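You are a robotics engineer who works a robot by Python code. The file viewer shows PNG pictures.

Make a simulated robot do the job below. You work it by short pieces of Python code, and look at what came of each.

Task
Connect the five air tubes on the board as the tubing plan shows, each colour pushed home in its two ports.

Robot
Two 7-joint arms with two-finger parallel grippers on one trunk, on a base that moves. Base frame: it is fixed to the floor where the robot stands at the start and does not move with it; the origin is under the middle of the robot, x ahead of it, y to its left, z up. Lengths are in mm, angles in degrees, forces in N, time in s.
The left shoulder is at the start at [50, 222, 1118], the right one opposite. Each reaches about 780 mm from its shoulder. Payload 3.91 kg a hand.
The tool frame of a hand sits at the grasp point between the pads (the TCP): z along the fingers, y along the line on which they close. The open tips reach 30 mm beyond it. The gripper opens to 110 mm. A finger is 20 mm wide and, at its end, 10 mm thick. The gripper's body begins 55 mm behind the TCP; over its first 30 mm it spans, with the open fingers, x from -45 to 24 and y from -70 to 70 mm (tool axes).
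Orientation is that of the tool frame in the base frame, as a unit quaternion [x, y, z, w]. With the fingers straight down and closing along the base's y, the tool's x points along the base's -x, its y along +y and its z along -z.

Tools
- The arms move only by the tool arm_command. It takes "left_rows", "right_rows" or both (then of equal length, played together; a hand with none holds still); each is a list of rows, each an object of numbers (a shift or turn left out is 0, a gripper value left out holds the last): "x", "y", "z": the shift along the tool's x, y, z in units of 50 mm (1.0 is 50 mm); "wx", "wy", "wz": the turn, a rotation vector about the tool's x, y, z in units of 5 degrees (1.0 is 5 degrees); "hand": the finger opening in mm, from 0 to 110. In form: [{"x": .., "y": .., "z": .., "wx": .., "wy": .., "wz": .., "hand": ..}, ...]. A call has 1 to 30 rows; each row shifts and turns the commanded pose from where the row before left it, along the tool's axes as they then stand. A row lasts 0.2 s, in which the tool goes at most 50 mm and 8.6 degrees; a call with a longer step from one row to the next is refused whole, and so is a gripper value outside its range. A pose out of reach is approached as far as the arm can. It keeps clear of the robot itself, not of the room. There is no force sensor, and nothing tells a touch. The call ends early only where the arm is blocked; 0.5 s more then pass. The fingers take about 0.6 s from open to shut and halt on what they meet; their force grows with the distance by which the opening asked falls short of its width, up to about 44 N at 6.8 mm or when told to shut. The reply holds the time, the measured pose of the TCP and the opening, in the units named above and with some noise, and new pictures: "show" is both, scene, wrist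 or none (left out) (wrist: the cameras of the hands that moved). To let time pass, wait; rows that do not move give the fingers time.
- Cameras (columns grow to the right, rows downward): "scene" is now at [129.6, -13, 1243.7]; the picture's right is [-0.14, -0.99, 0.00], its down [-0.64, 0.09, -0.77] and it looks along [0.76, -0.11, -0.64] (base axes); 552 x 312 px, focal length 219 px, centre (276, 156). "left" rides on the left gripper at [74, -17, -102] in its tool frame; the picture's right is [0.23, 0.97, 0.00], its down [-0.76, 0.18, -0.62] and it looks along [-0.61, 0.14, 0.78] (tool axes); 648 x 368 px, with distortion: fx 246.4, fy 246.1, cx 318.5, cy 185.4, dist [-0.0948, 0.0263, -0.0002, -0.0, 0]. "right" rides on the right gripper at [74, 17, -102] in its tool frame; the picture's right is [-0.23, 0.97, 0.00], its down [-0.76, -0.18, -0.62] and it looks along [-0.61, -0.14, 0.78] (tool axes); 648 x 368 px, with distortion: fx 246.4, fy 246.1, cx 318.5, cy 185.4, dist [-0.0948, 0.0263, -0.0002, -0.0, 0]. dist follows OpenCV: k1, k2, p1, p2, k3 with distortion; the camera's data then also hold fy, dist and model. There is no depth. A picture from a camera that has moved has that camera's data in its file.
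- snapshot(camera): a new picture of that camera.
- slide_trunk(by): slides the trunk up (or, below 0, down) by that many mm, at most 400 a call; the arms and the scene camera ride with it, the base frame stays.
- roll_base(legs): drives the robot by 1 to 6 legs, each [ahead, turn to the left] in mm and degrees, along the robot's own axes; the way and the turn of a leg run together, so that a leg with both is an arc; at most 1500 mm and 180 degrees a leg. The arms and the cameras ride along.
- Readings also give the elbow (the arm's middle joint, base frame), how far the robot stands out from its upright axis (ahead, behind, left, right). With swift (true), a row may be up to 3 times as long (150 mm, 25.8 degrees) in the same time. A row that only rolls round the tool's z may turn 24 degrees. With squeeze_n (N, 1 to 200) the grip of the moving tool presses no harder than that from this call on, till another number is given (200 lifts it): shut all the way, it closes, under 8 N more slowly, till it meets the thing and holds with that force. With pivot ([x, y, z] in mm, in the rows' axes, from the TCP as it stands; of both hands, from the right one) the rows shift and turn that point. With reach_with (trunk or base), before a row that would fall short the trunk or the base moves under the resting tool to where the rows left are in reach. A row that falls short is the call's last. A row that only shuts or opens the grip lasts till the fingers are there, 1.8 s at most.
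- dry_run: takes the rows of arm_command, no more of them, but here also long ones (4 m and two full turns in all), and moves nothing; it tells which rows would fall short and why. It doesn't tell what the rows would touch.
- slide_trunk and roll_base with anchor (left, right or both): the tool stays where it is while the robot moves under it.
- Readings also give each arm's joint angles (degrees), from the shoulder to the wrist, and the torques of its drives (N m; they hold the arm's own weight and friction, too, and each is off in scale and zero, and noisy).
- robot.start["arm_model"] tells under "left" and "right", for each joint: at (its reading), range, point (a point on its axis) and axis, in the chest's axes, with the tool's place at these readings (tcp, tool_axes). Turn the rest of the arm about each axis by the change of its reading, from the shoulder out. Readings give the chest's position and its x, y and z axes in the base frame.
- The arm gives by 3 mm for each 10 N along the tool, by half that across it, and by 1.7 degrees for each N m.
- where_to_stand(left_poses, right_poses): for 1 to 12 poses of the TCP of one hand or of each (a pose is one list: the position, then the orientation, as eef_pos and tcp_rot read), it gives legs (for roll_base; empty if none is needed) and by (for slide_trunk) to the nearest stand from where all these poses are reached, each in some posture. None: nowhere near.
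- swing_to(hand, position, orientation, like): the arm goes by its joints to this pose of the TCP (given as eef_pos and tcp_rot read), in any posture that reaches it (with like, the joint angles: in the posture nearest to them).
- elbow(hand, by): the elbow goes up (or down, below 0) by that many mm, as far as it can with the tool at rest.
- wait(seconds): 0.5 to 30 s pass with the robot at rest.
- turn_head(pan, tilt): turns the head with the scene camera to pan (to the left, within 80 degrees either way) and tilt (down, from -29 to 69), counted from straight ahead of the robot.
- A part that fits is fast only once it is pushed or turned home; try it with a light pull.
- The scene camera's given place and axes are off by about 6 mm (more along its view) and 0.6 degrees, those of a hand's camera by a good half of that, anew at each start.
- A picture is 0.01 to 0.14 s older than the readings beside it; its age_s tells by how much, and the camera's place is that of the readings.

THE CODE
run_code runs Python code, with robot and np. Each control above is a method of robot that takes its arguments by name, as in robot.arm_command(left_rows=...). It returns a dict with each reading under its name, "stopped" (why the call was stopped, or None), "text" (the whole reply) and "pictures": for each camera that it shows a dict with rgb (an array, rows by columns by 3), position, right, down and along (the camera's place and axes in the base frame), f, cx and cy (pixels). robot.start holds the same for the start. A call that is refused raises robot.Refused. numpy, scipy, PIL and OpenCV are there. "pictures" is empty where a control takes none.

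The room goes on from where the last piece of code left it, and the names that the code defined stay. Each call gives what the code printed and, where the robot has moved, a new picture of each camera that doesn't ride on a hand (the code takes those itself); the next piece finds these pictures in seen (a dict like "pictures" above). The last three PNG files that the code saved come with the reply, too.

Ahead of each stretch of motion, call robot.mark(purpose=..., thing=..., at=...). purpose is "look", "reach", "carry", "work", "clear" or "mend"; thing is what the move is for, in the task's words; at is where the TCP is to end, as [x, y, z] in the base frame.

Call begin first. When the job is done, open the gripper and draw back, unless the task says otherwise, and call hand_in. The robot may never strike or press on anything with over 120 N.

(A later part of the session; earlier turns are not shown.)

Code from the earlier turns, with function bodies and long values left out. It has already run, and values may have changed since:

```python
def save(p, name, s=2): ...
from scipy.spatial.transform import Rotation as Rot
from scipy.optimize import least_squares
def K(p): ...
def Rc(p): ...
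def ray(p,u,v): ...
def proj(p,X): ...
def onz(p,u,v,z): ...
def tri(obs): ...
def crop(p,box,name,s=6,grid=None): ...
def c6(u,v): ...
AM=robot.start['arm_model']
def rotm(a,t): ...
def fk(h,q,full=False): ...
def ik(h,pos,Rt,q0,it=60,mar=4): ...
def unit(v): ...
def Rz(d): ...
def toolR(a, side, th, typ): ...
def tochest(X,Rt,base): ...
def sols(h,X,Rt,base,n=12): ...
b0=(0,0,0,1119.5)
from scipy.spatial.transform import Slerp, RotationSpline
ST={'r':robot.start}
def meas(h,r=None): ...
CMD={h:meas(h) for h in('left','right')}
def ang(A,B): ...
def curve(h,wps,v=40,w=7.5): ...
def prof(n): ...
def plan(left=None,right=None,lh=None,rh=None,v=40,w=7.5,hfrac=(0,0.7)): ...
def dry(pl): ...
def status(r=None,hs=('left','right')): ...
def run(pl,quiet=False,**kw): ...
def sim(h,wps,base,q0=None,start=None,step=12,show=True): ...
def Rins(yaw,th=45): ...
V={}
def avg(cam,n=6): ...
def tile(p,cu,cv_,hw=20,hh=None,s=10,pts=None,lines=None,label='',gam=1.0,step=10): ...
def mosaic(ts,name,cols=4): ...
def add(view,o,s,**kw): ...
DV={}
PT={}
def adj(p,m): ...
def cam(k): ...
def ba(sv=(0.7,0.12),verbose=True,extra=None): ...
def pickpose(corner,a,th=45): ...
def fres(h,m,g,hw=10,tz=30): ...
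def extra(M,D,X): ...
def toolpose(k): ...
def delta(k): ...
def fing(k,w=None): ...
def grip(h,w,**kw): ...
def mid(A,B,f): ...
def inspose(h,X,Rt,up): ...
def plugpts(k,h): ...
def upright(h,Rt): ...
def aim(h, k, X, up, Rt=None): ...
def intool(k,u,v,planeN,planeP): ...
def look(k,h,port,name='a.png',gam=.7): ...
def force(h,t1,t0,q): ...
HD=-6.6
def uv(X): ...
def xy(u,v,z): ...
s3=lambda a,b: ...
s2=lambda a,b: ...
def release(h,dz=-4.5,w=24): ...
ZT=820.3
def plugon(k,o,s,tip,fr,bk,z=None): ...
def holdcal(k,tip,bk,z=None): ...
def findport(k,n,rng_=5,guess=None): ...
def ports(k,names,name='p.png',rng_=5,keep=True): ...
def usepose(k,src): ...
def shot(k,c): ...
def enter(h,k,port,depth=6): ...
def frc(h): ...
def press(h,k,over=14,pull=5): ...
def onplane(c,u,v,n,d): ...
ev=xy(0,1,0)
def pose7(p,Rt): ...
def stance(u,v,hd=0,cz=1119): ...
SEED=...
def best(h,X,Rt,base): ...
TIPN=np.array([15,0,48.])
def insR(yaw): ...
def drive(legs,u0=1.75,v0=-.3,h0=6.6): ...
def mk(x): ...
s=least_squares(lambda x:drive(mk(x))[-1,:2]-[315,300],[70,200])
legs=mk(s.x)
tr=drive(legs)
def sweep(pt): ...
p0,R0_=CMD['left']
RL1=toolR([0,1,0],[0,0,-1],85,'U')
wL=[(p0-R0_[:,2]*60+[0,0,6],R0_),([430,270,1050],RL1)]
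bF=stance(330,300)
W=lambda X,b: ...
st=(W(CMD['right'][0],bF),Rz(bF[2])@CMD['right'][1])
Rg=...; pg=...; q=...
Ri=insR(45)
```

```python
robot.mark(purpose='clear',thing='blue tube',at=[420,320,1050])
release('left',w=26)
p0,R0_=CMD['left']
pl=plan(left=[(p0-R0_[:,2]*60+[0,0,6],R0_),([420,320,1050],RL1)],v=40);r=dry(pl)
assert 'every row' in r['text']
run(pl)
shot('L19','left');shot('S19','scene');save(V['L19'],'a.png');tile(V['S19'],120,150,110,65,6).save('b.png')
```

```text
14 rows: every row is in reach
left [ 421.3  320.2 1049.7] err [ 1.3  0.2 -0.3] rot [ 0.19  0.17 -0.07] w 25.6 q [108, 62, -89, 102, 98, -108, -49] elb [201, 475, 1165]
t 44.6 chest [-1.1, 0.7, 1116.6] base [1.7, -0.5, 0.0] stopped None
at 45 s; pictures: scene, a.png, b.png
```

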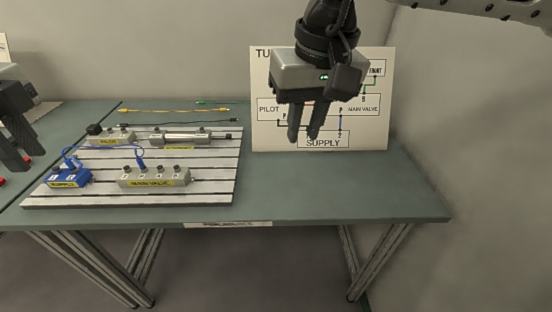

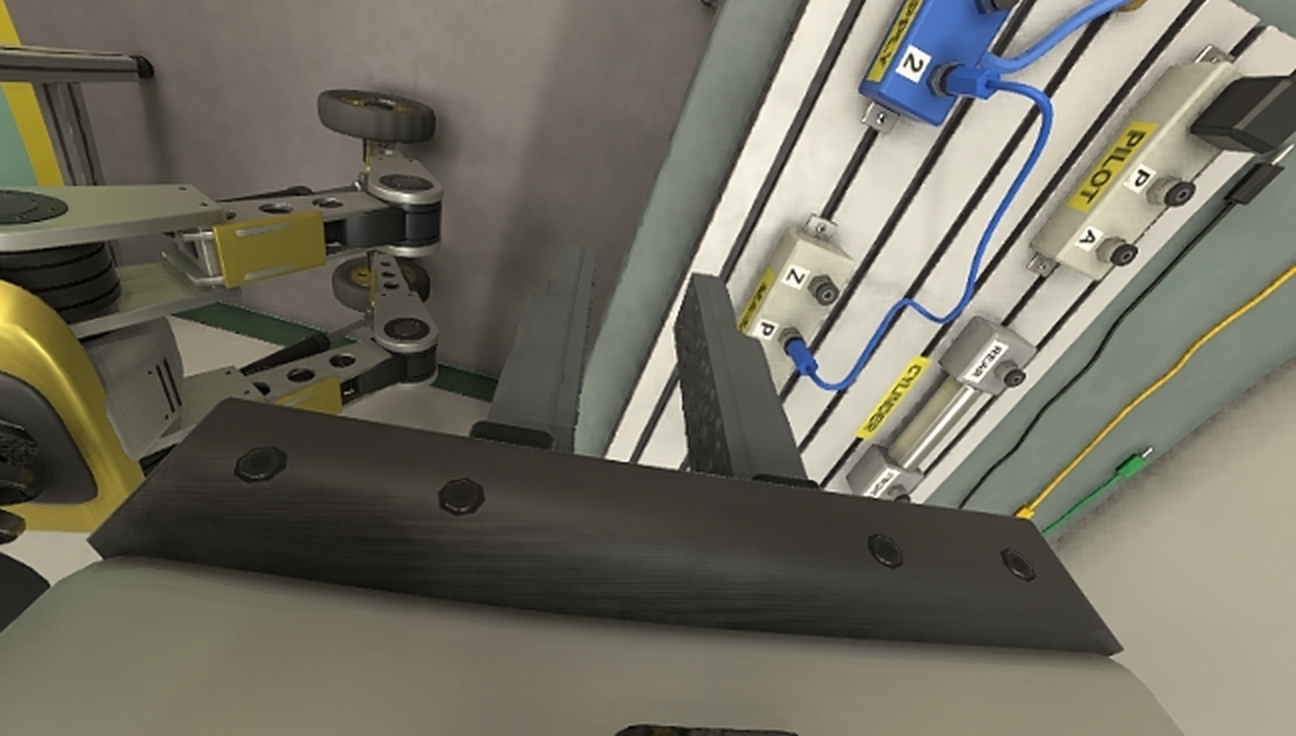

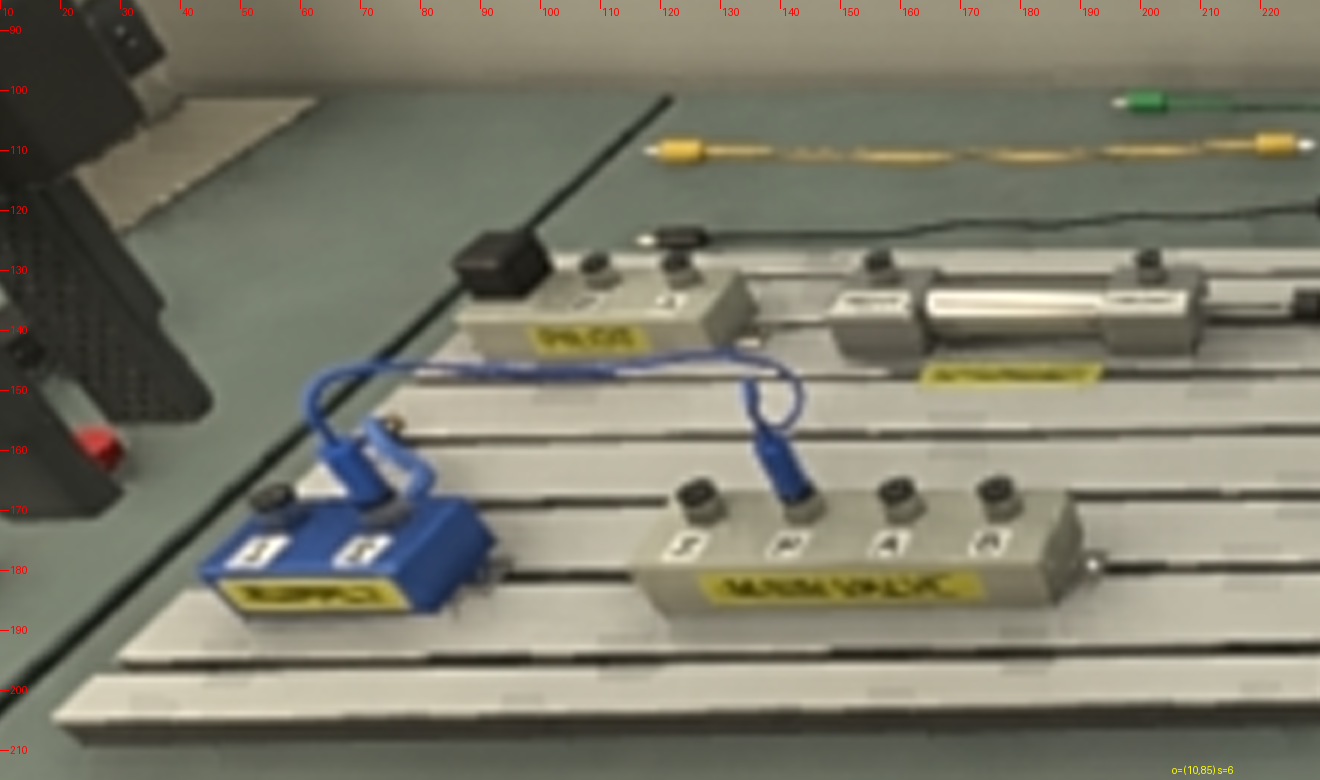

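```python
ports('L19',['pA','pP','REAR','Z'],rng_=3)
ba(extra=extra,verbose=False);print({n:uv(PT[n]).round(1).tolist() for n in['B','A','P','Z','S2','S1','FRONT','REAR','pA','pP']})
c=cam('L19');print('wheel',onz(c,*s2(375,105),100).round(),onz(c,*s2(435,125),100).round())
for n,px in[('blkL',(1256,182)),('greenL',(1131,468)),('yelR',(1025,513))]: print(n,uv(onz(c,*s2(*px),826)).round())
print('knob near-right bottom',uv(onz(c,*s2(1190,128),868)).round(),uv(onz(c,*s2(1250,152),868)).round())
print('knob top corner',uv(tri([(c,*s2(1238,124)),(cam('L1'),*s2(66,416)),(cam('S19'),10+500/6,85+265/6)])[0]))
mosaic([tile(V['L19'],610,70,38,40,8,gam=.6),tile(V['L1'],38,200,38,40,8,gam=.6)],'a.png')
```

```text
pA [562.7 127.8] score 43.4 d [-0.7  2.2]
pP [590.9  97. ] score 43.6 d [-0.9  2.3]
REAR [507.6 189.4] score 31.0 d [-0.5  1.9]
Z [413.5 147.3] score 48.1 d [0.1 0.8]
{'B': [515.5, 228.6, 881.8], 'A': [515.6, 268.5, 881.9], 'P': [515.6, 308.4, 881.9], 'Z': [515.6, 348.2, 881.9], 'S2': [515.5, 474.8, 881.8], 'S1': [515.4, 514.9, 881.8], 'FRONT': [685.0, 205.4, 880.9], 'REAR': [685.9, 340.4, 880.9], 'pA': [685.3, 440.1, 881.7], 'pP': [685.2, 480.1, 881.7]}
wheel [-48. 198. 100.] [ 69. 185. 100.]
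blkL [794. 515. 826.]
greenL [968. 278. 826.]
yelR [905. 186. 826.]
knob near-right bottom [670. 510. 868.] [716. 514. 868.]
knob top corner [666.55413987 510.39433639 892.2       ]
at 45 s; pictures: p.png, a.png
```

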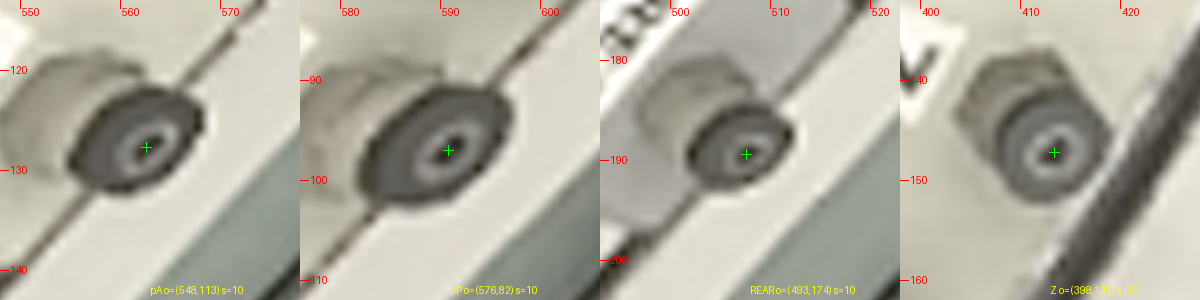

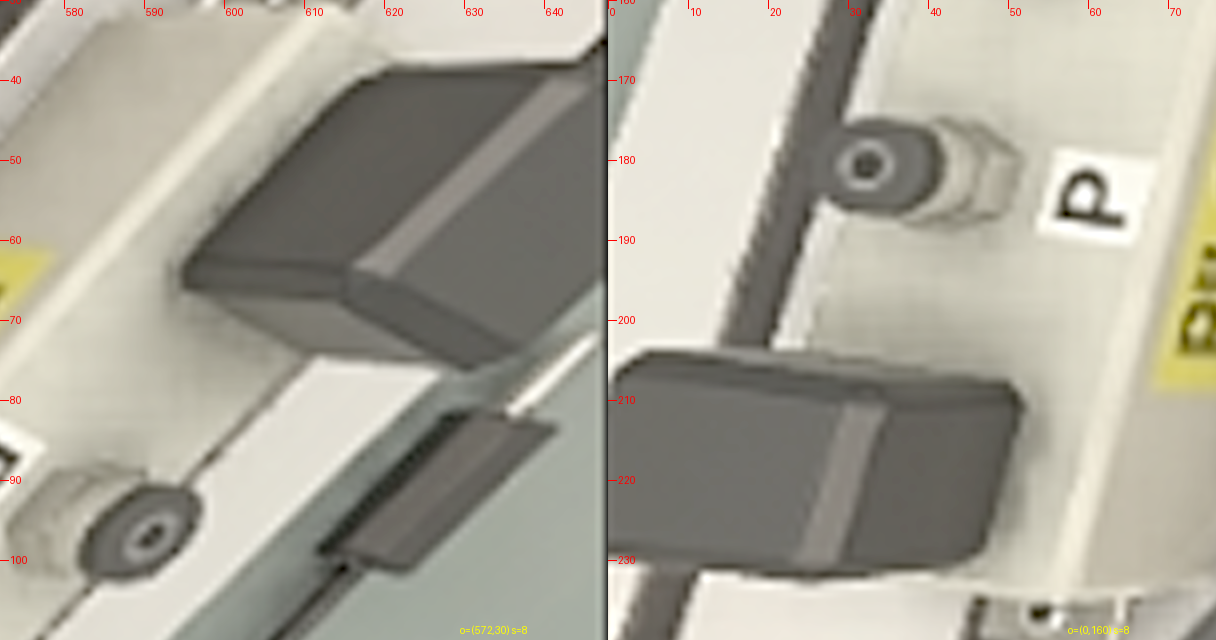

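```python
def resync(r):
    ST['r']=r
    for h in('left','right'): CMD[h]=meas(h,r)
def base(): 
    x,y,h=ST['r']['robot x, y, heading'];return (x,y,h,ST['r']['chest position'][2])
def roll(legs,**kw):
    b=base();rel={h:tochest(*CMD[h],(b[0],b[1],b[2],0)) for h in CMD}
    r=robot.roll_base(legs=[[float(a),float(b_)] for a,b_ in legs],**kw);ST['r']=r;b=base()
    for h in CMD:
        if kw.get('anchor') not in(h,'both'): CMD[h]=(Rz(b[2])@rel[h][0]+[b[0],b[1],0],Rz(b[2])@rel[h][1])
    status();print('base uv',uv([b[0],b[1],0]).round(1),'heading rel',round(b[2]-HD,1));return r
robot.mark(purpose='reach',thing='yellow tube',at=xy(565,200,1075).tolist())
r=roll(legs[:3]);print(r['text'])
shot('S20','scene');shot('L20','left');shot('R20','right');save(V['S20'],'a.png',3);save(V['L20'],'b.png');save(V['R20'],'c.png')
```

```text
left [ 656.4  556.4 1049.7] err [-1.1  2.5 -0.3] rot [-0.04  0.17 -0.05] w 25.6 q [107, 62, -89, 102, 98, -108, -49] elb [454, 734, 1165]
right [ 585.4  141.7 1074.9] err [-0.5  2.8 -0.1] rot [-0.2  -0.08 -0.29] w 23.7 q [116, 37, -92, 112, -72, 90, -113] elb [441, -129, 1228]
t 52.4 chest [206.6, 280.6, 1117.0] base [209.4, 276.5, -5.7] stopped None
base uv [176.2 298.7   0. ] heading rel 0.9
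t: 52.4
left_eef_pos: [656.4, 556.4, 1049.7]
left_tcp_rot: [0.741, 0.67, 0.031, -0.03]
left_gripper_width: 25.6
left_joint angles: [107.4, 61.9, -88.8, 102.4, 98.1, -107.6, -49.0]
left_joint torques: [9.49, -2.67, 8.01, -0.88, -0.06, 0.02, 0.0]
left_elbow: [453.9, 733.7, 1164.7]
right_eef_pos: [585.4, 141.7, 1074.9]
right_tcp_rot: [-0.019, 0.997, 0.019, 0.076]
right_gripper_width: 23.7
right_joint angles: [116.2, 36.6, -91.5, 111.5, -72.5, 90.1, -112.6]
right_joint torques: [10.16, 0.72, 4.71, -2.03, -0.24, -0.11, -0.01]
right_elbow: [441.0, -128.9, 1228.2]
trunk travel left (down, up): [-359.0, 123.0]
robot x, y, heading: [209.4, 276.5, -5.7]
stands out: [475.0, 293.0, 538.0, 441.0]
chest position: [206.6, 280.6, 1117.0]
chest axes: [[0.9949, -0.1005, 0.0004], [0.1005, 0.9949, -0.0001], [-0.0004, 0.0002, 1.0]]
head pan, tilt: [-8.3, 40.0]
at 52 s; pictures: scene, a.png, b.png, c.png
```

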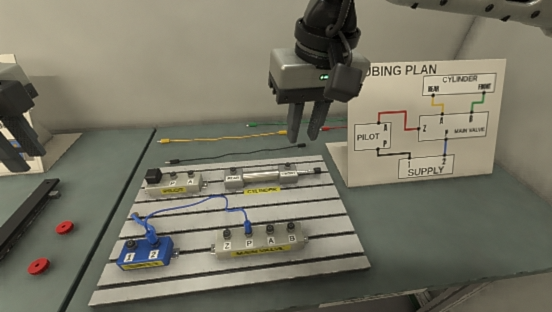

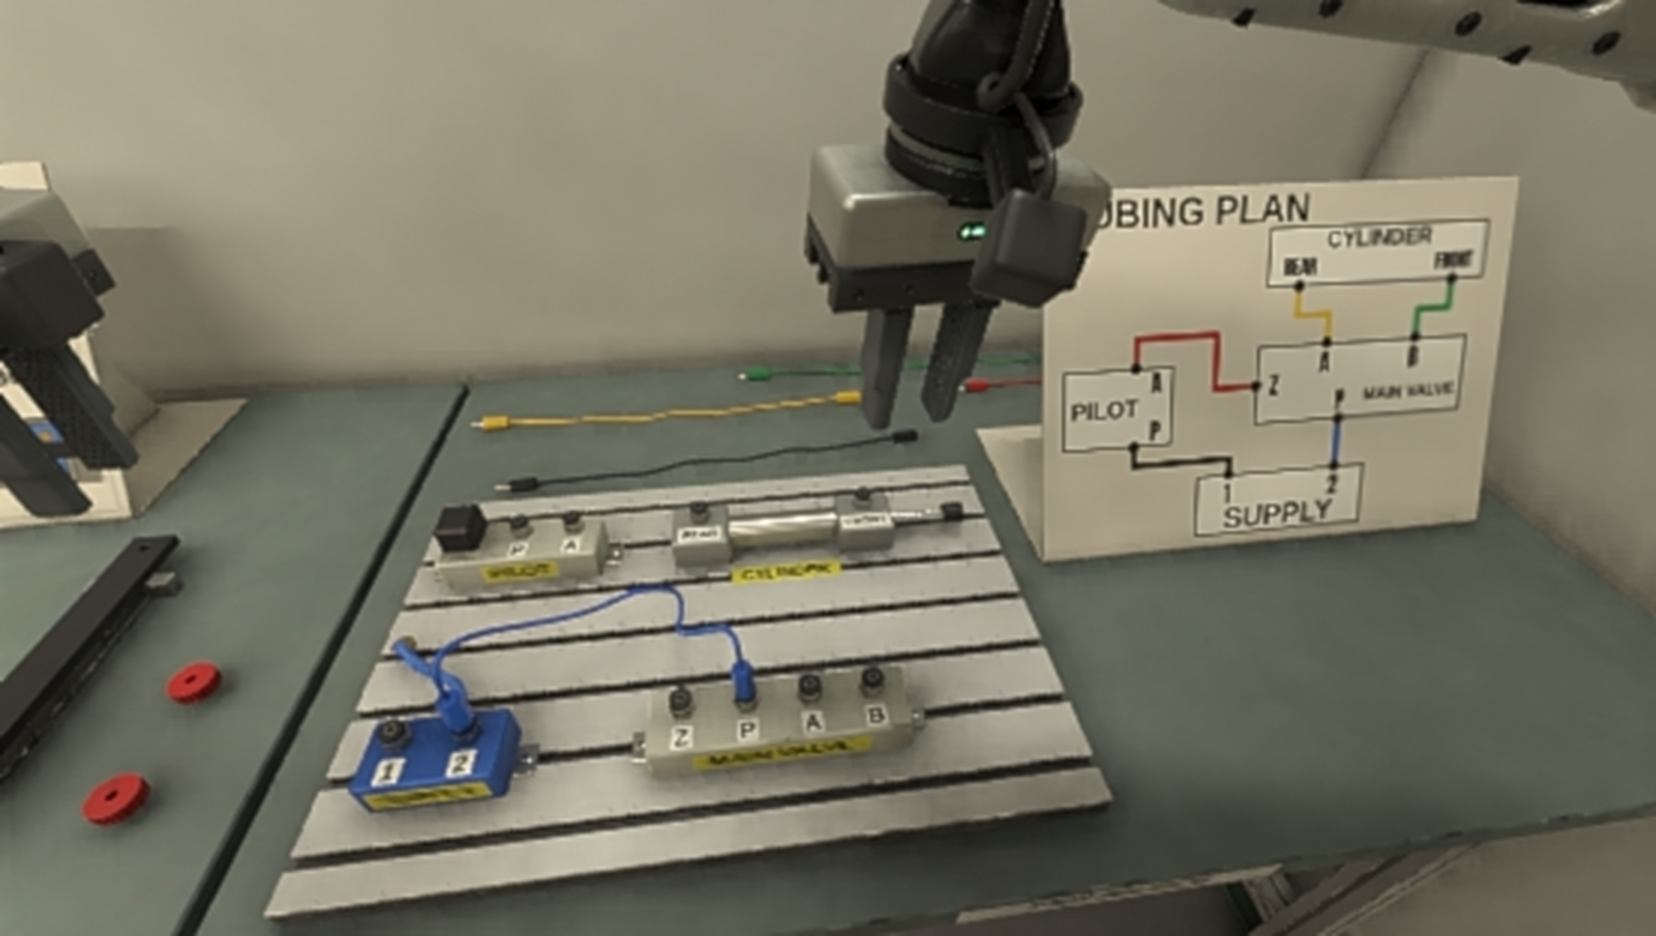

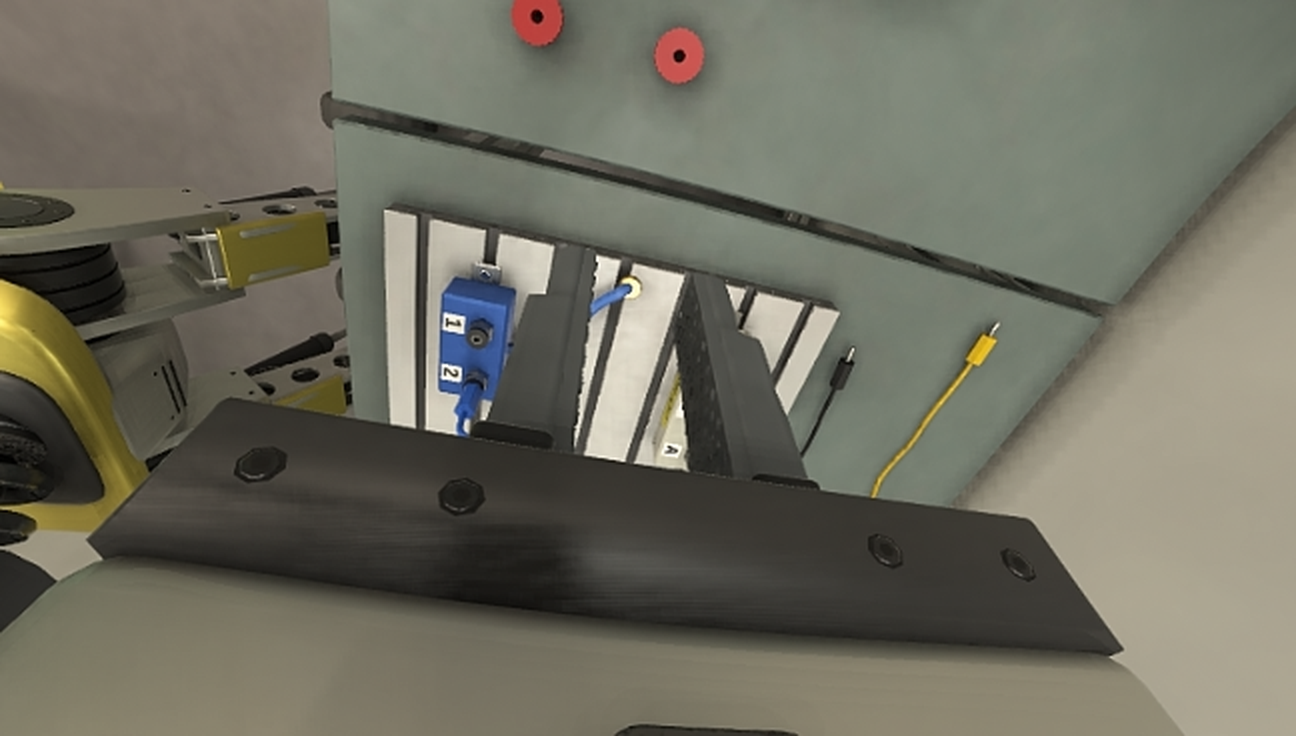

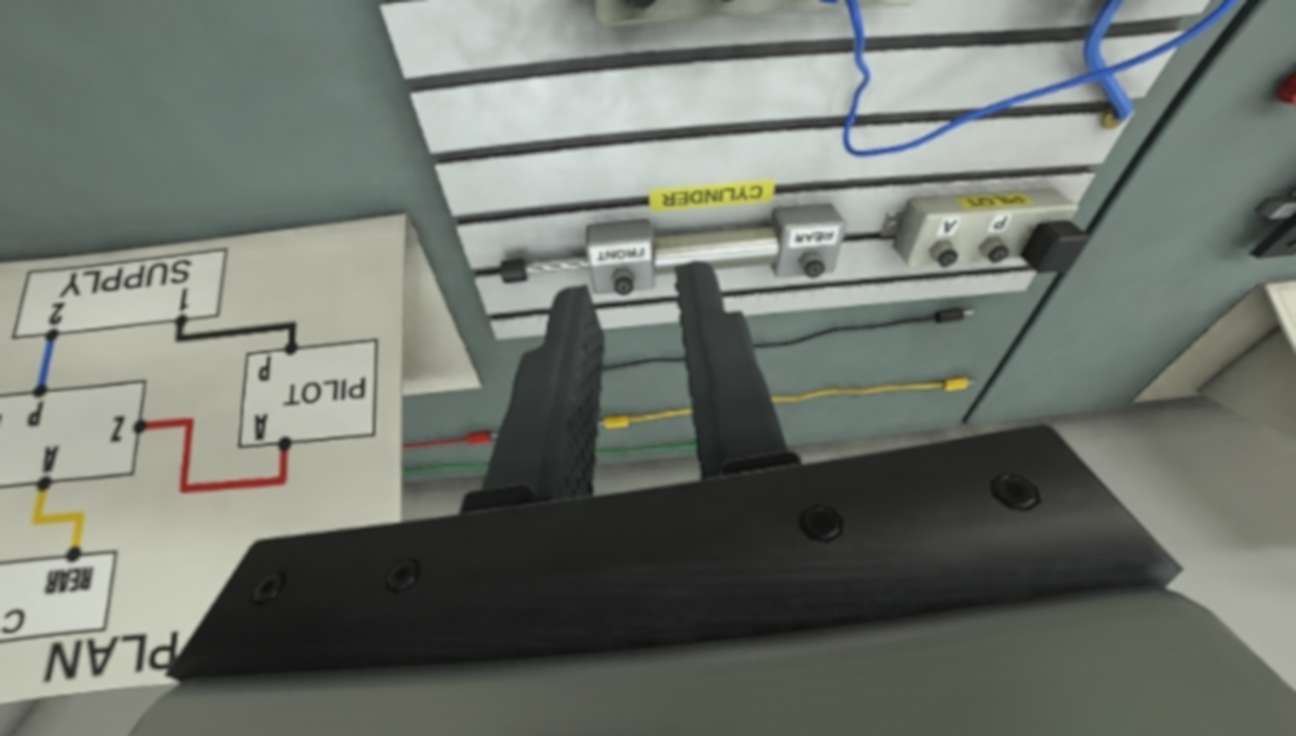

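```python
def reoff(ks):
    d=[]
    for k in ks:
        usepose(k,'free');DV.pop(k,None);d.append(toolpose(k)[0]-V[k]['cmd'][0])
    d=np.mean(d,0);d[2]=0;print('offset',d.round(1))
    for h in CMD: CMD[h]=(CMD[h][0]+d,CMD[h][1])
    for k in ks: V[k]['cmd']=CMD[V[k]['cam']];usepose(k,'mix')
reoff(['L20','R20'])
ports('R20',['FRONT','REAR','pA','pP'],'p.png',keep=False);ports('L20',['S1'],'q.png',keep=False)
tile(V['S20'],250,180,130,75,6,pts=proj(cam('S20'),[PT[n] for n in['B','A','Z','S1','FRONT','REAR','pA','pP','FR','BR']])).save('a.png')
```

```text
offset [-1.   3.2  0. ]
FRONT [311.4 143.2] score 4.7 d [-0.2  0.6]
REAR [407.1 134.4] score 3.5 d [0.3 0. ]
pA [473.7 128.9] score -1.3 d [0.3 0. ]
pP [499.1 126.7] score -0.9 d [ 0.4 -0.1]
S1 [237.8 169.4] score 48.8 d [ 0.4 -0.1]
at 52 s; pictures: p.png, q.png, a.png
```

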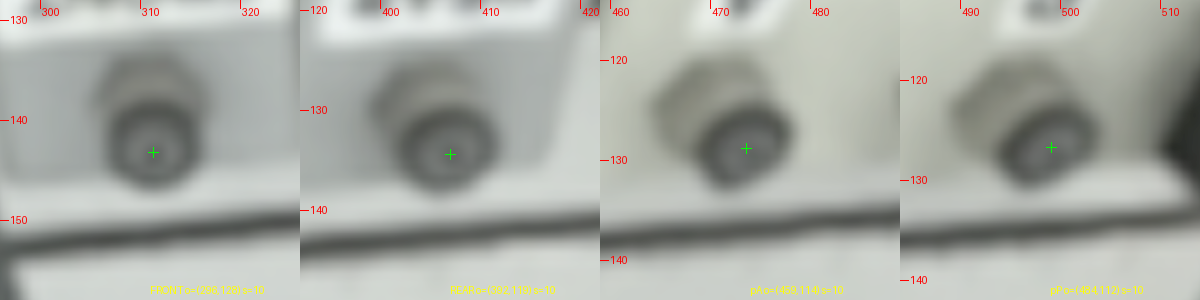

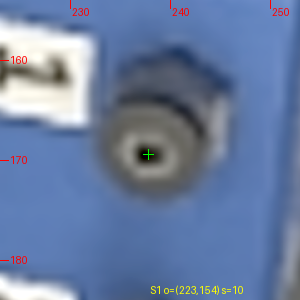

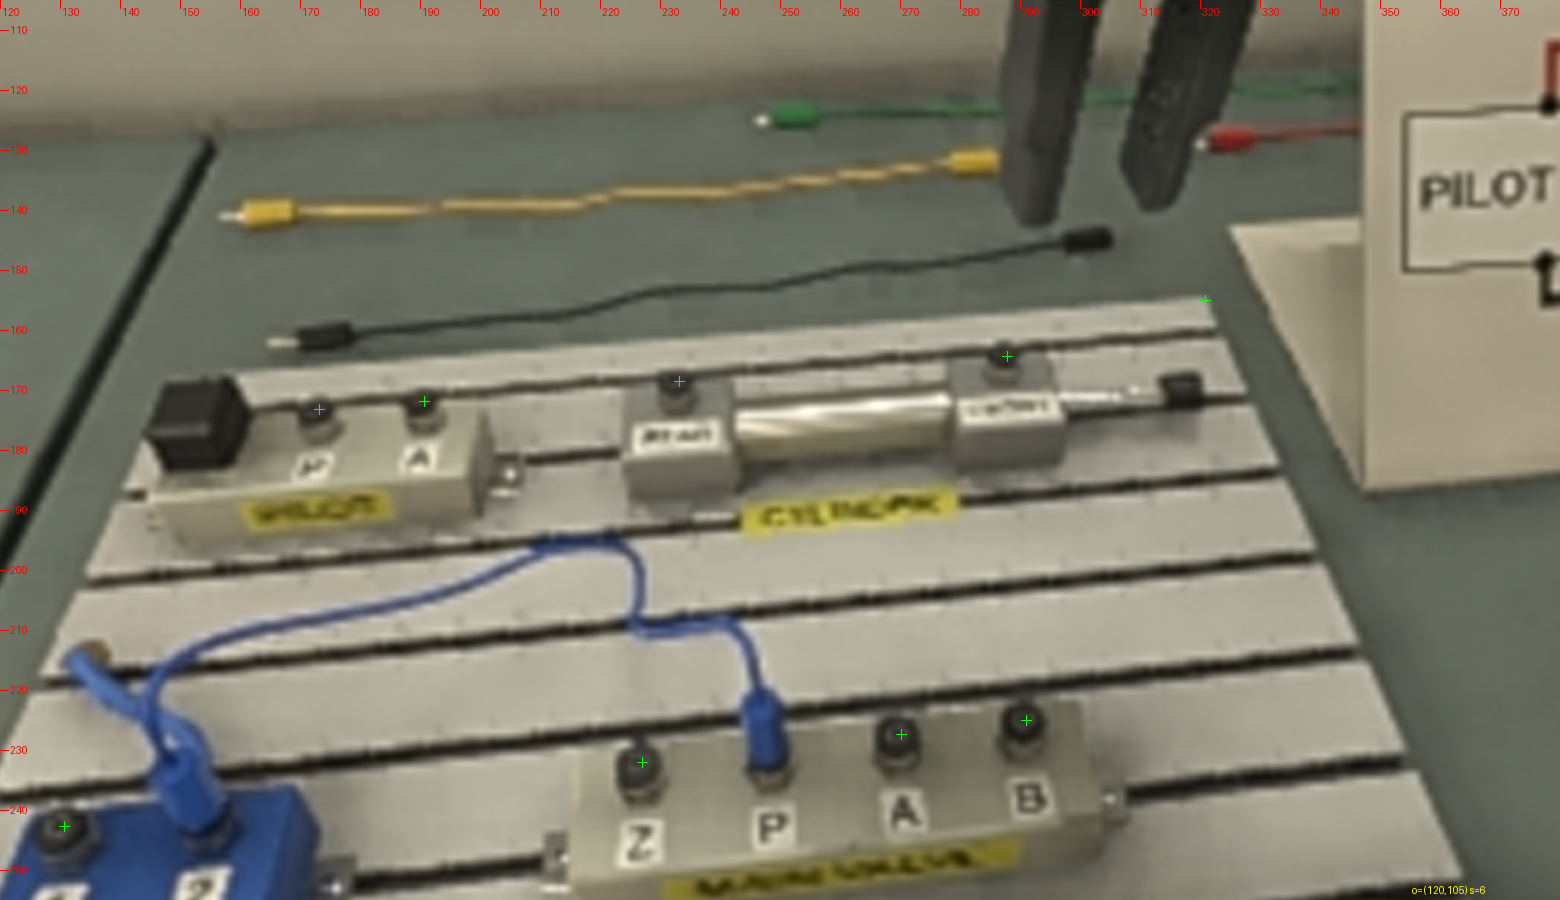

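```python
S=cam('S20');s6=lambda a,b:(120+a/6,105+b/6);c=cam('R20')
print('blue apex',uv(tri([(S,*s6(600,541)),(c,*s2(858,153)),(cam('L19'),*s2(945,320))])[0]))
print('plan TR',uv(tri([(S,*s3(1519,177)),(cam('S1'),*s3(1185,145))])[0]),'foot rear',uv(onz(S,*s6(1228,228),823)).round())
for n,px in[('yelL',(268,213)),('yelR',(975,162)),('grnL',(796,116)),('redL',(1232,139)),('blkL',(327,337)),('blkR',(1088,239))]: print(n,uv(onz(S,*s6(*px),826)).round())
for n,px in[('yelL',(956,384)),('yelR',(616,422)),('redL',(480,438)),('blkL',(948,316))]: print(n,'R',uv(onz(c,*s2(*px),826)).round())
for n,px in[('yelL',(981,350)),('blkL',(842,375))]: print(n,'L',uv(onz(cam('L20'),*s2(*px),826)).round())
CARD=np.array([xy(u,v,z) for v in np.arange(58,-370,-15) for (u,z) in [(646+(802-646)*t,820+266*t) for t in np.linspace(0,1,22)]+[(802+45*t,1086-266*t) for t in np.linspace(0,1,18)]])
from scipy.spatial import cKDTree
CT=cKDTree(CARD)
def body(h,q,b):
    p,Rt,pts,_=fk(h,q,True);Wd=lambda X:X@Rz(b[2]).T+[b[0],b[1],b[3]]
    t=np.linspace(0,1,8)[:,None];out=[(Wd(pts[1]+(pts[3]-pts[1])*t),58),(Wd(pts[3]+(pts[5]-pts[3])*t),48),(Wd(pts[5]+(p-Rt[:,2]*90-pts[5])*t),45)]
    out.append((Wd(np.array([[x,y,z] for x in(-45,24) for y in(-70,0,70) for z in(-55,-100)]+[[x,y,30] for x in(-10,10) for y in(-25,25)])@Rt.T+p),0))
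    out.append((Wd((np.array([[85,17 if h=='right' else -17,-112]])@Rt.T+p)),35));return out
def cardgap(h,q,b): return min(CT.query(P_)[0].min()-r for P_,r in body(h,q,b))
def sim(h,wps,base,q0=None,start=None,step=12,show=True):
    q=np.array(q0 if q0 is not None else ST['r'][h+'_joint angles'],float);p0,R0_=start or CMD[h];worst=0
    for p,Rr in wps:
        p=np.array(p,float);Rr=R0_ if Rr is None else Rr;sl=Slerp([0,1],Rot.from_matrix([R0_,Rr]));w=0;g=1e9
        for u in np.linspace(0,1,step+1)[1:]:
            q,e1,e2=ik(h,*tochest(p0+(p-p0)*u,sl(u).as_matrix(),base),q,it=25);w=max(w,e1,e2);g=min(g,cardgap(h,q,base))
        el=fk(h,q,True)[2][3];el=Rz(base[2])@el+[base[0],base[1],base[3]]
        if show: print(h,uv(p).round(),q.round().astype(int).tolist(),'worst',round(w,1),'elb',uv(el).round(),'card',round(g))
        p0,R0_=p,Rr;worst=max(worst,w)
    return q,worst
bN=base();bF=stance(330,301,.9,1117)
pgY,RgY=pickpose(xy(906,186,821),Rz(22)@-ev)
pre=xy(665,200,1020);Rpre=toolR(Rz(22)@-ev,[0,0,-1],55,'U')
qs,e1,e2=ik('right',*tochest(pre,Rpre,bN),[90,20,-105,80,70,-100,-40]);print(qs.round(),e1,e2)
q0=np.array(ST['r']['right_joint angles'])
for t in np.linspace(0,1,9):
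    q=q0+(qs-q0)*t;p=fk('right',q)[0];print(uv(Rz(bN[2])@p+[bN[0],bN[1],bN[3]]).round(),round(cardgap('right',q,bN)))
st=(pre+np.r_[np.array(bF[:2])-bN[:2],0],Rpre);print('after roll',cardgap('right',qs,bF))
q,_=sim('right',[(pgY+[0,0,30],RgY),(pgY,RgY)],bF,qs,st)
Ri=insR(50);q,_=sim('right',[(pgY+[0,0,50],RgY),(xy(780,270,990),mid(RgY,Ri,.6)),(PT['REAR']+[0,0,30]-Ri@TIPN,Ri),(PT['REAR']+[0,0,-28]-Ri@TIPN,Ri)],bF,q,(pgY,RgY))
```

```text
blue apex [608.21545197 361.20031006 873.3       ]
plan TR [ 793.43211786 -364.31960468 1086.4       ] foot rear [835.  56. 823.]
yelL [903. 569. 826.]
yelR [909. 183. 826.]
grnL [969. 282. 826.]
redL [916.  29. 826.]
blkL [796. 516. 826.]
blkR [830. 134. 826.]
yelL R [903. 569. 826.]
yelR R [908. 181. 826.]
redL R [913.  27. 826.]
blkL R [796. 515. 826.]
yelL L [903. 564. 826.]
blkL L [797. 514. 826.]
[ 106.   13. -100.   85.   83. -111.  -44.] 0.0025605718299341325 0.0008243876177013456
[ 568.  205. 1075.] 202
[ 538.  306. 1093.] 251
[ 540.  383. 1152.] 265
[ 591.  421. 1212.] 256
[ 675.  416. 1233.] 248
[ 751.  375. 1198.] 240
[ 778.  314. 1123.] 190
[ 743.  251. 1050.] 163
[ 665.  200. 1020.] 136
after roll 108.45509572697779
right [901. 199. 879.] [90, -2, -114, 55, 68, -97, -52] worst 0.0 elb [ 680.  111. 1108.] card 70
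right [901. 199. 849.] [86, -3, -116, 52, 66, -95, -52] worst 0.0 elb [ 678.  118. 1089.] card 66
right [901. 199. 899.] [92, -1, -114, 57, 69, -99, -53] worst 0.0 elb [ 681.  107. 1120.] card 66
right [780. 270. 990.] [95, 26, -85, 104, 83, -87, 4] worst 0.0 elb [ 661.  -27. 1142.] card 67
right [671. 322. 955.] [76, 33, -85, 138, 43, -71, 59] worst 0.0 elb [ 639.  -62. 1058.] card 68
right [671. 322. 897.] [69, 34, -91, 135, 31, -67, 59] worst 0.1 elb [ 626.  -66. 1023.] card 62
at 52 s; pictures: none, as the robot has not moved
```

```python
robot.mark(purpose='reach',thing='yellow tube',at=pgY.tolist())
r=robot.swing_to(hand='right',position=pre.tolist(),orientation=Rot.from_matrix(Rpre).as_quat().tolist(),like=[float(x) for x in qs])
ST['r']=r;CMD['right']=(pre,Rpre);status()
print(r['stopped'])
if not r['stopped'] and np.linalg.norm(meas('right')[0]-pre)<10:
    roll([[154,-0.9]])
    shot('S21','scene');shot('L21','left');shot('R21','right');reoff(['L21','R21']);save(V['S21'],'a.png',3);save(V['L21'],'b.png');save(V['R21'],'c.png')
```

```text
left [ 656.9  556.1 1049.5] err [ 0.5 -1.  -0.5] rot [-0.04  0.17 -0.05] w 25.6 q [107, 62, -89, 102, 98, -108, -49] elb [458, 734, 1167]
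right [ 683.6  122.  1019.7] err [ 0.  -0.2 -0.3] rot [-0.05 -0.1  -0.03] w 23.7 q [109, 13, -104, 85, 85, -108, -44] elb [509, -18, 1208]
t 57.8 chest [207.0, 280.4, 1117.2] base [209.5, 276.5, -5.7] stopped None
None
left [ 781.2  538.7 1049.8] err [ 3.2 -5.3 -0.2] rot [-0.03  0.2   0.01] w 25.6 q [107, 62, -89, 102, 98, -108, -49] elb [580, 718, 1164]
right [ 803.1  104.5 1020.1] err [ 4.  -4.3  0.1] rot [ 0.07 -0.    0.22] w 23.7 q [109, 13, -104, 85, 85, -108, -44] elb [626, -35, 1207]
t 63.5 chest [329.7, 268.1, 1116.3] base [327.2, 269.7, -6.5] stopped stopped in leg 1: the robot was blocked (the scanner: something stands in the base's way); the commanded pose is now the measured one
base uv [294.  305.5   0. ] heading rel 0.1
offset [ 3.8 -4.7  0. ]
at 64 s; pictures: scene, a.png, b.png, c.png
```

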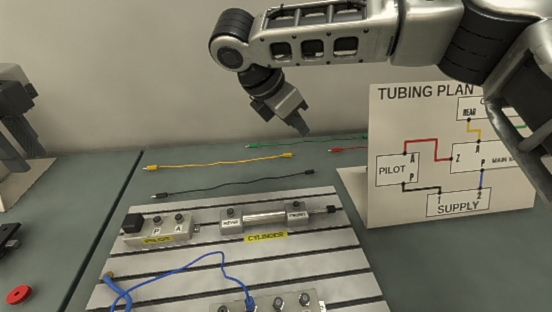

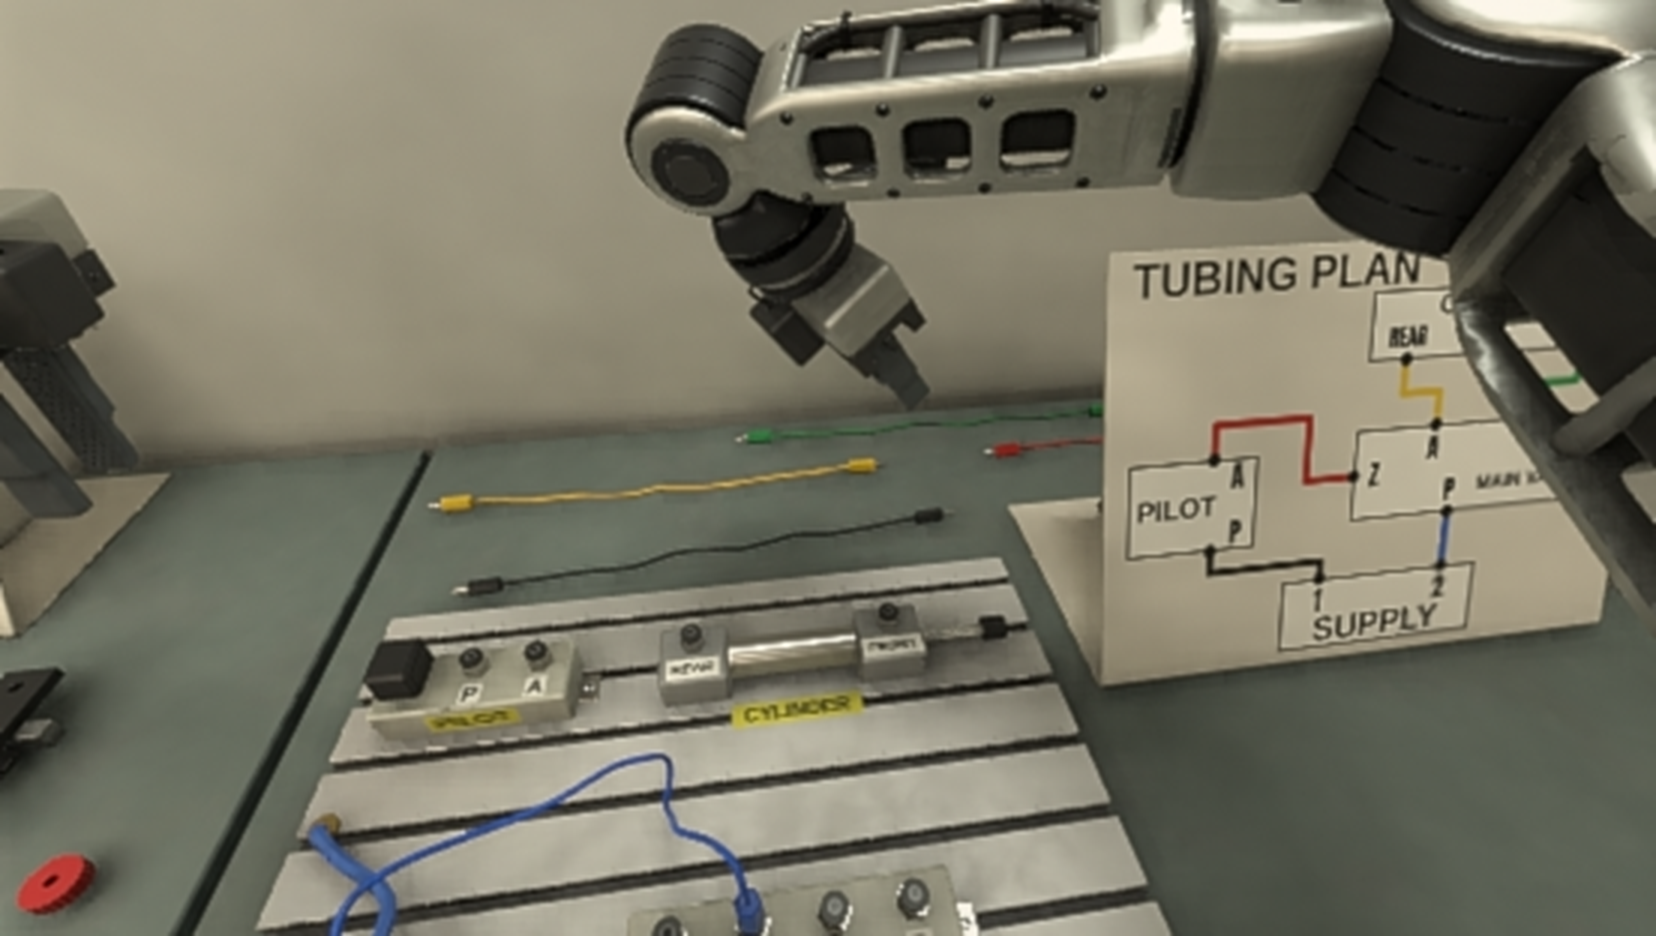

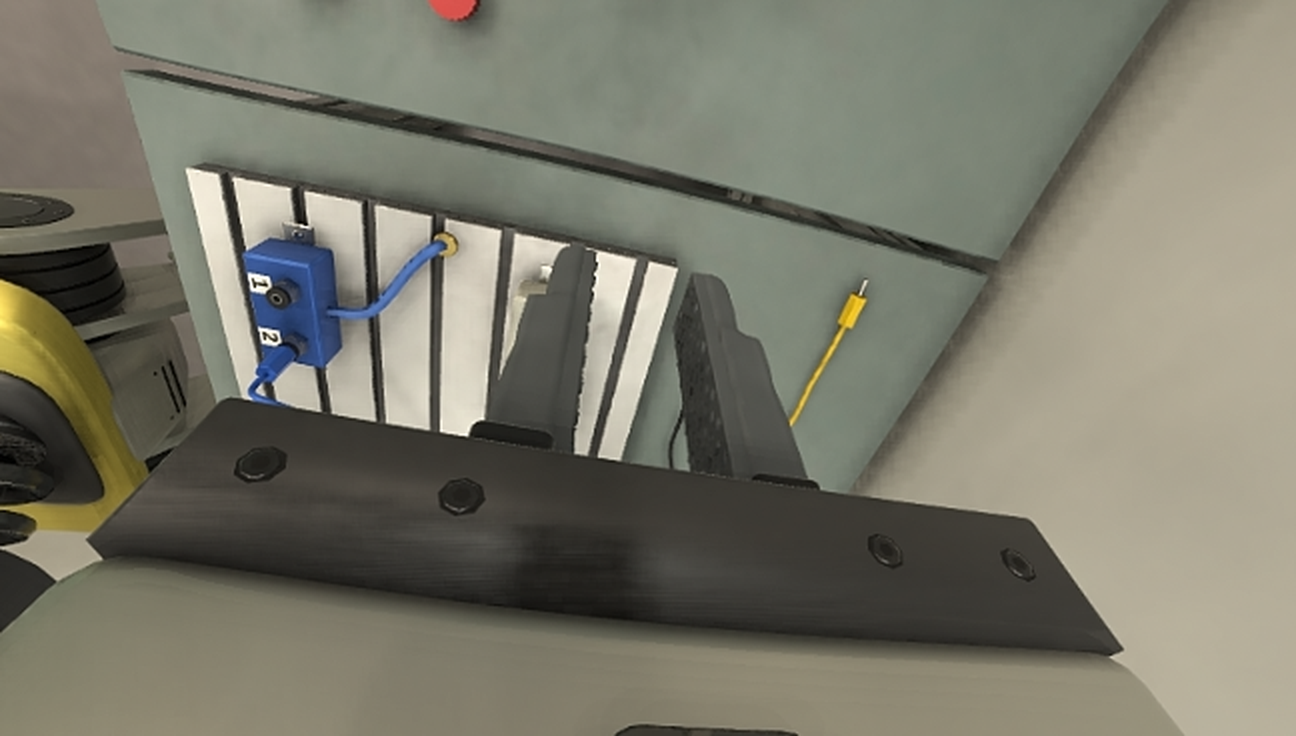

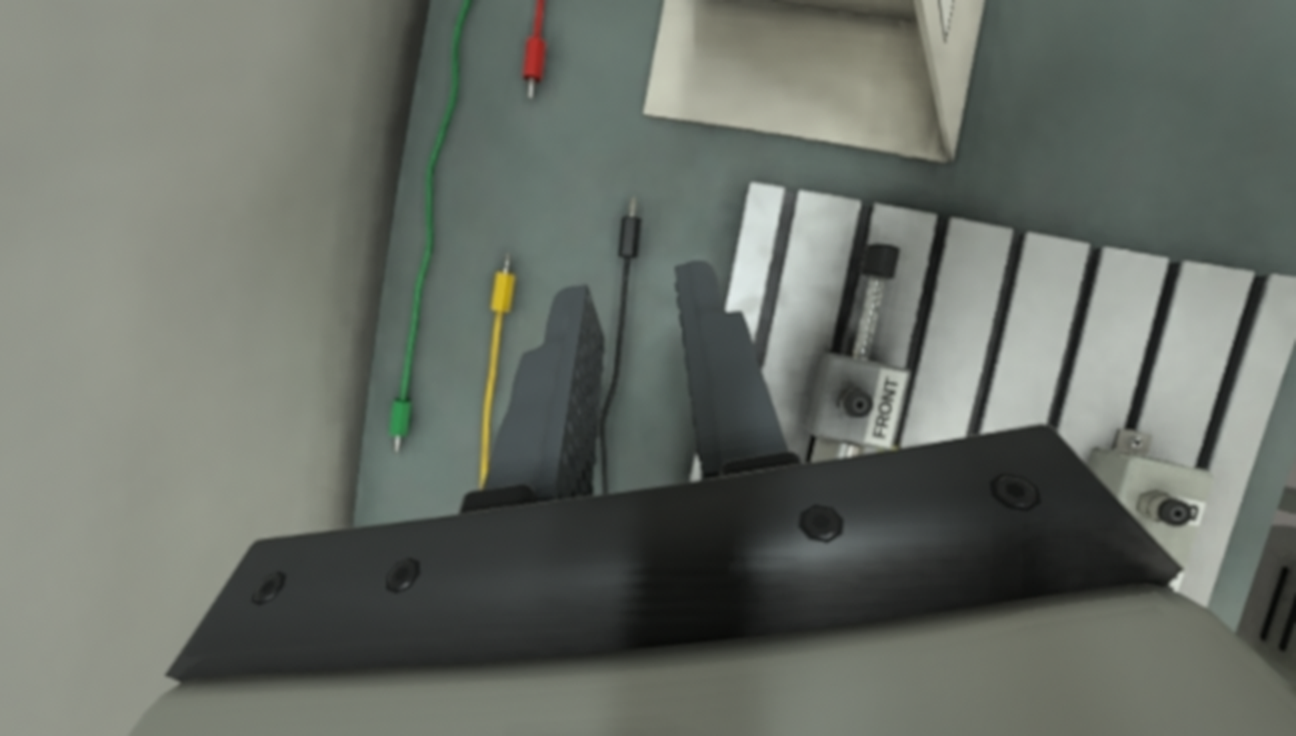

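```python
def base():
    r=ST['r'];c=r['chest position'];ax=r['chest axes'];return (c[0],c[1],r['robot x, y, heading'][2],c[2])
print(base(),uv(ST['r']['chest position']).round())
ports('R21',['FRONT','B'],keep=False)
c=cam('R21');PL={}
for n,t,b in[('yelR',(508,254),(501,312)),('grnL',(397,451),(403,399)),('redL',(530,98),(537,38)),('blkR',(634,197),(627,257))]:
    t,b=onz(c,*s2(*t),826),onz(c,*s2(*b),826);PL[n]=(b,unit(t-b));print(n,uv(b).round(1),np.linalg.norm(t-b).round(1),np.degrees(np.arctan2(*uv(t-b)[1::-1])).round(1))
b,a=PL['yelR']
for yw in(18,22,26,30):
    pg,Rg=pickpose([*(b+a*9)[:2],ZT+.3],Rz(yw)@a);sim('right',[(pg+[0,0,30],Rg),(pg,Rg)],base())
```

```text
(329.7, 268.1, -6.5, 1116.3) [ 297.  304. 1116.]
FRONT [429.5 202. ] score 18.7 d [-0.5 -0.3]
B [588.5 256.3] score 23.8 d [0.3 0.2]
yelR [904.8 194.  826. ] 38.6 -87.5
grnL [967.1 266.3 826. ] 38.1 90.5
redL [912.6  12.7 826. ] 39.9 93.9
blkR [827.6 144.9 826. ] 38.1 -86.3
right [900. 198. 879.] [87, -10, -118, 35, 70, -92, -62] worst 0.1 elb [ 636.  151. 1093.] card 103
right [900. 198. 849.] [83, -12, -119, 29, 69, -89, -63] worst 0.0 elb [ 631.  162. 1071.] card 113
right [899. 198. 879.] [89, -7, -118, 43, 69, -91, -61] worst 0.0 elb [ 640.  135. 1101.] card 100
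right [899. 198. 849.] [85, -8, -119, 38, 68, -88, -61] worst 0.0 elb [ 637.  144. 1080.] card 106
right [898. 197. 879.] [90, -4, -118, 49, 68, -89, -61] worst 0.0 elb [ 643.  121. 1107.] card 97
right [898. 197. 849.] [86, -6, -119, 45, 67, -87, -61] worst 0.0 elb [ 640.  129. 1088.] card 98
right [898. 197. 879.] [91, -2, -118, 54, 66, -88, -61] worst 0.0 elb [ 644.  109. 1113.] card 93
right [898. 197. 849.] [87, -3, -119, 51, 65, -85, -61] worst 0.0 elb [ 643.  116. 1093.] card 91
at 64 s; pictures: p.png
```

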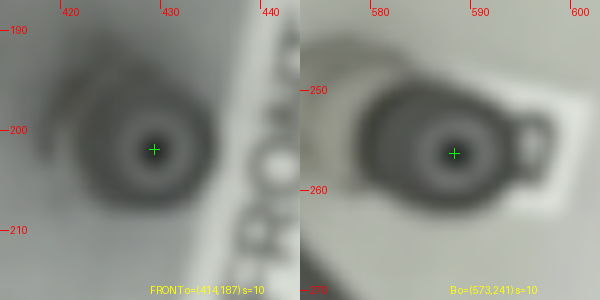

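```python
THING='yellow tube'
def go(**kw):
    opts={k:kw.pop(k) for k in('quiet',) if k in kw}
    pl=plan(**kw);r=dry(pl)
    if 'every row is in reach' not in r['text']: raise RuntimeError('not in reach')
    r=run(pl,**opts)
    if r['stopped']: raise RuntimeError('stopped')
    return r
def hovershot(k,h,name='b.png'):
    shot(k,h);tile(V[k],318,158,60,50,10,lines=fing(k),gam=.8,label=k).save(name)
pg,Rg=pickpose([*(b+a*9)[:2],ZT+.3],Rz(16)@a)
robot.mark(purpose='reach',thing=THING,at=pg.tolist())
go(right=[(pg+[0,0,28],Rg)],rh=32,v=36)
hovershot('R22','right');shot('S22','scene');save(V['S22'],'a.png',2)
```

```text
7 rows: every row is in reach
right [917.8  94.6 877.5] err [0.3 1.  0.6] rot [-0.23  0.11  0.09] w 31.5 q [85, -13, -117, 28, 70, -92, -64] elb [647, 92, 1086]
t 65.4 chest [329.8, 268.2, 1116.4] base [327.2, 269.7, -6.5] stopped None
at 65 s; pictures: scene, b.png, a.png
```

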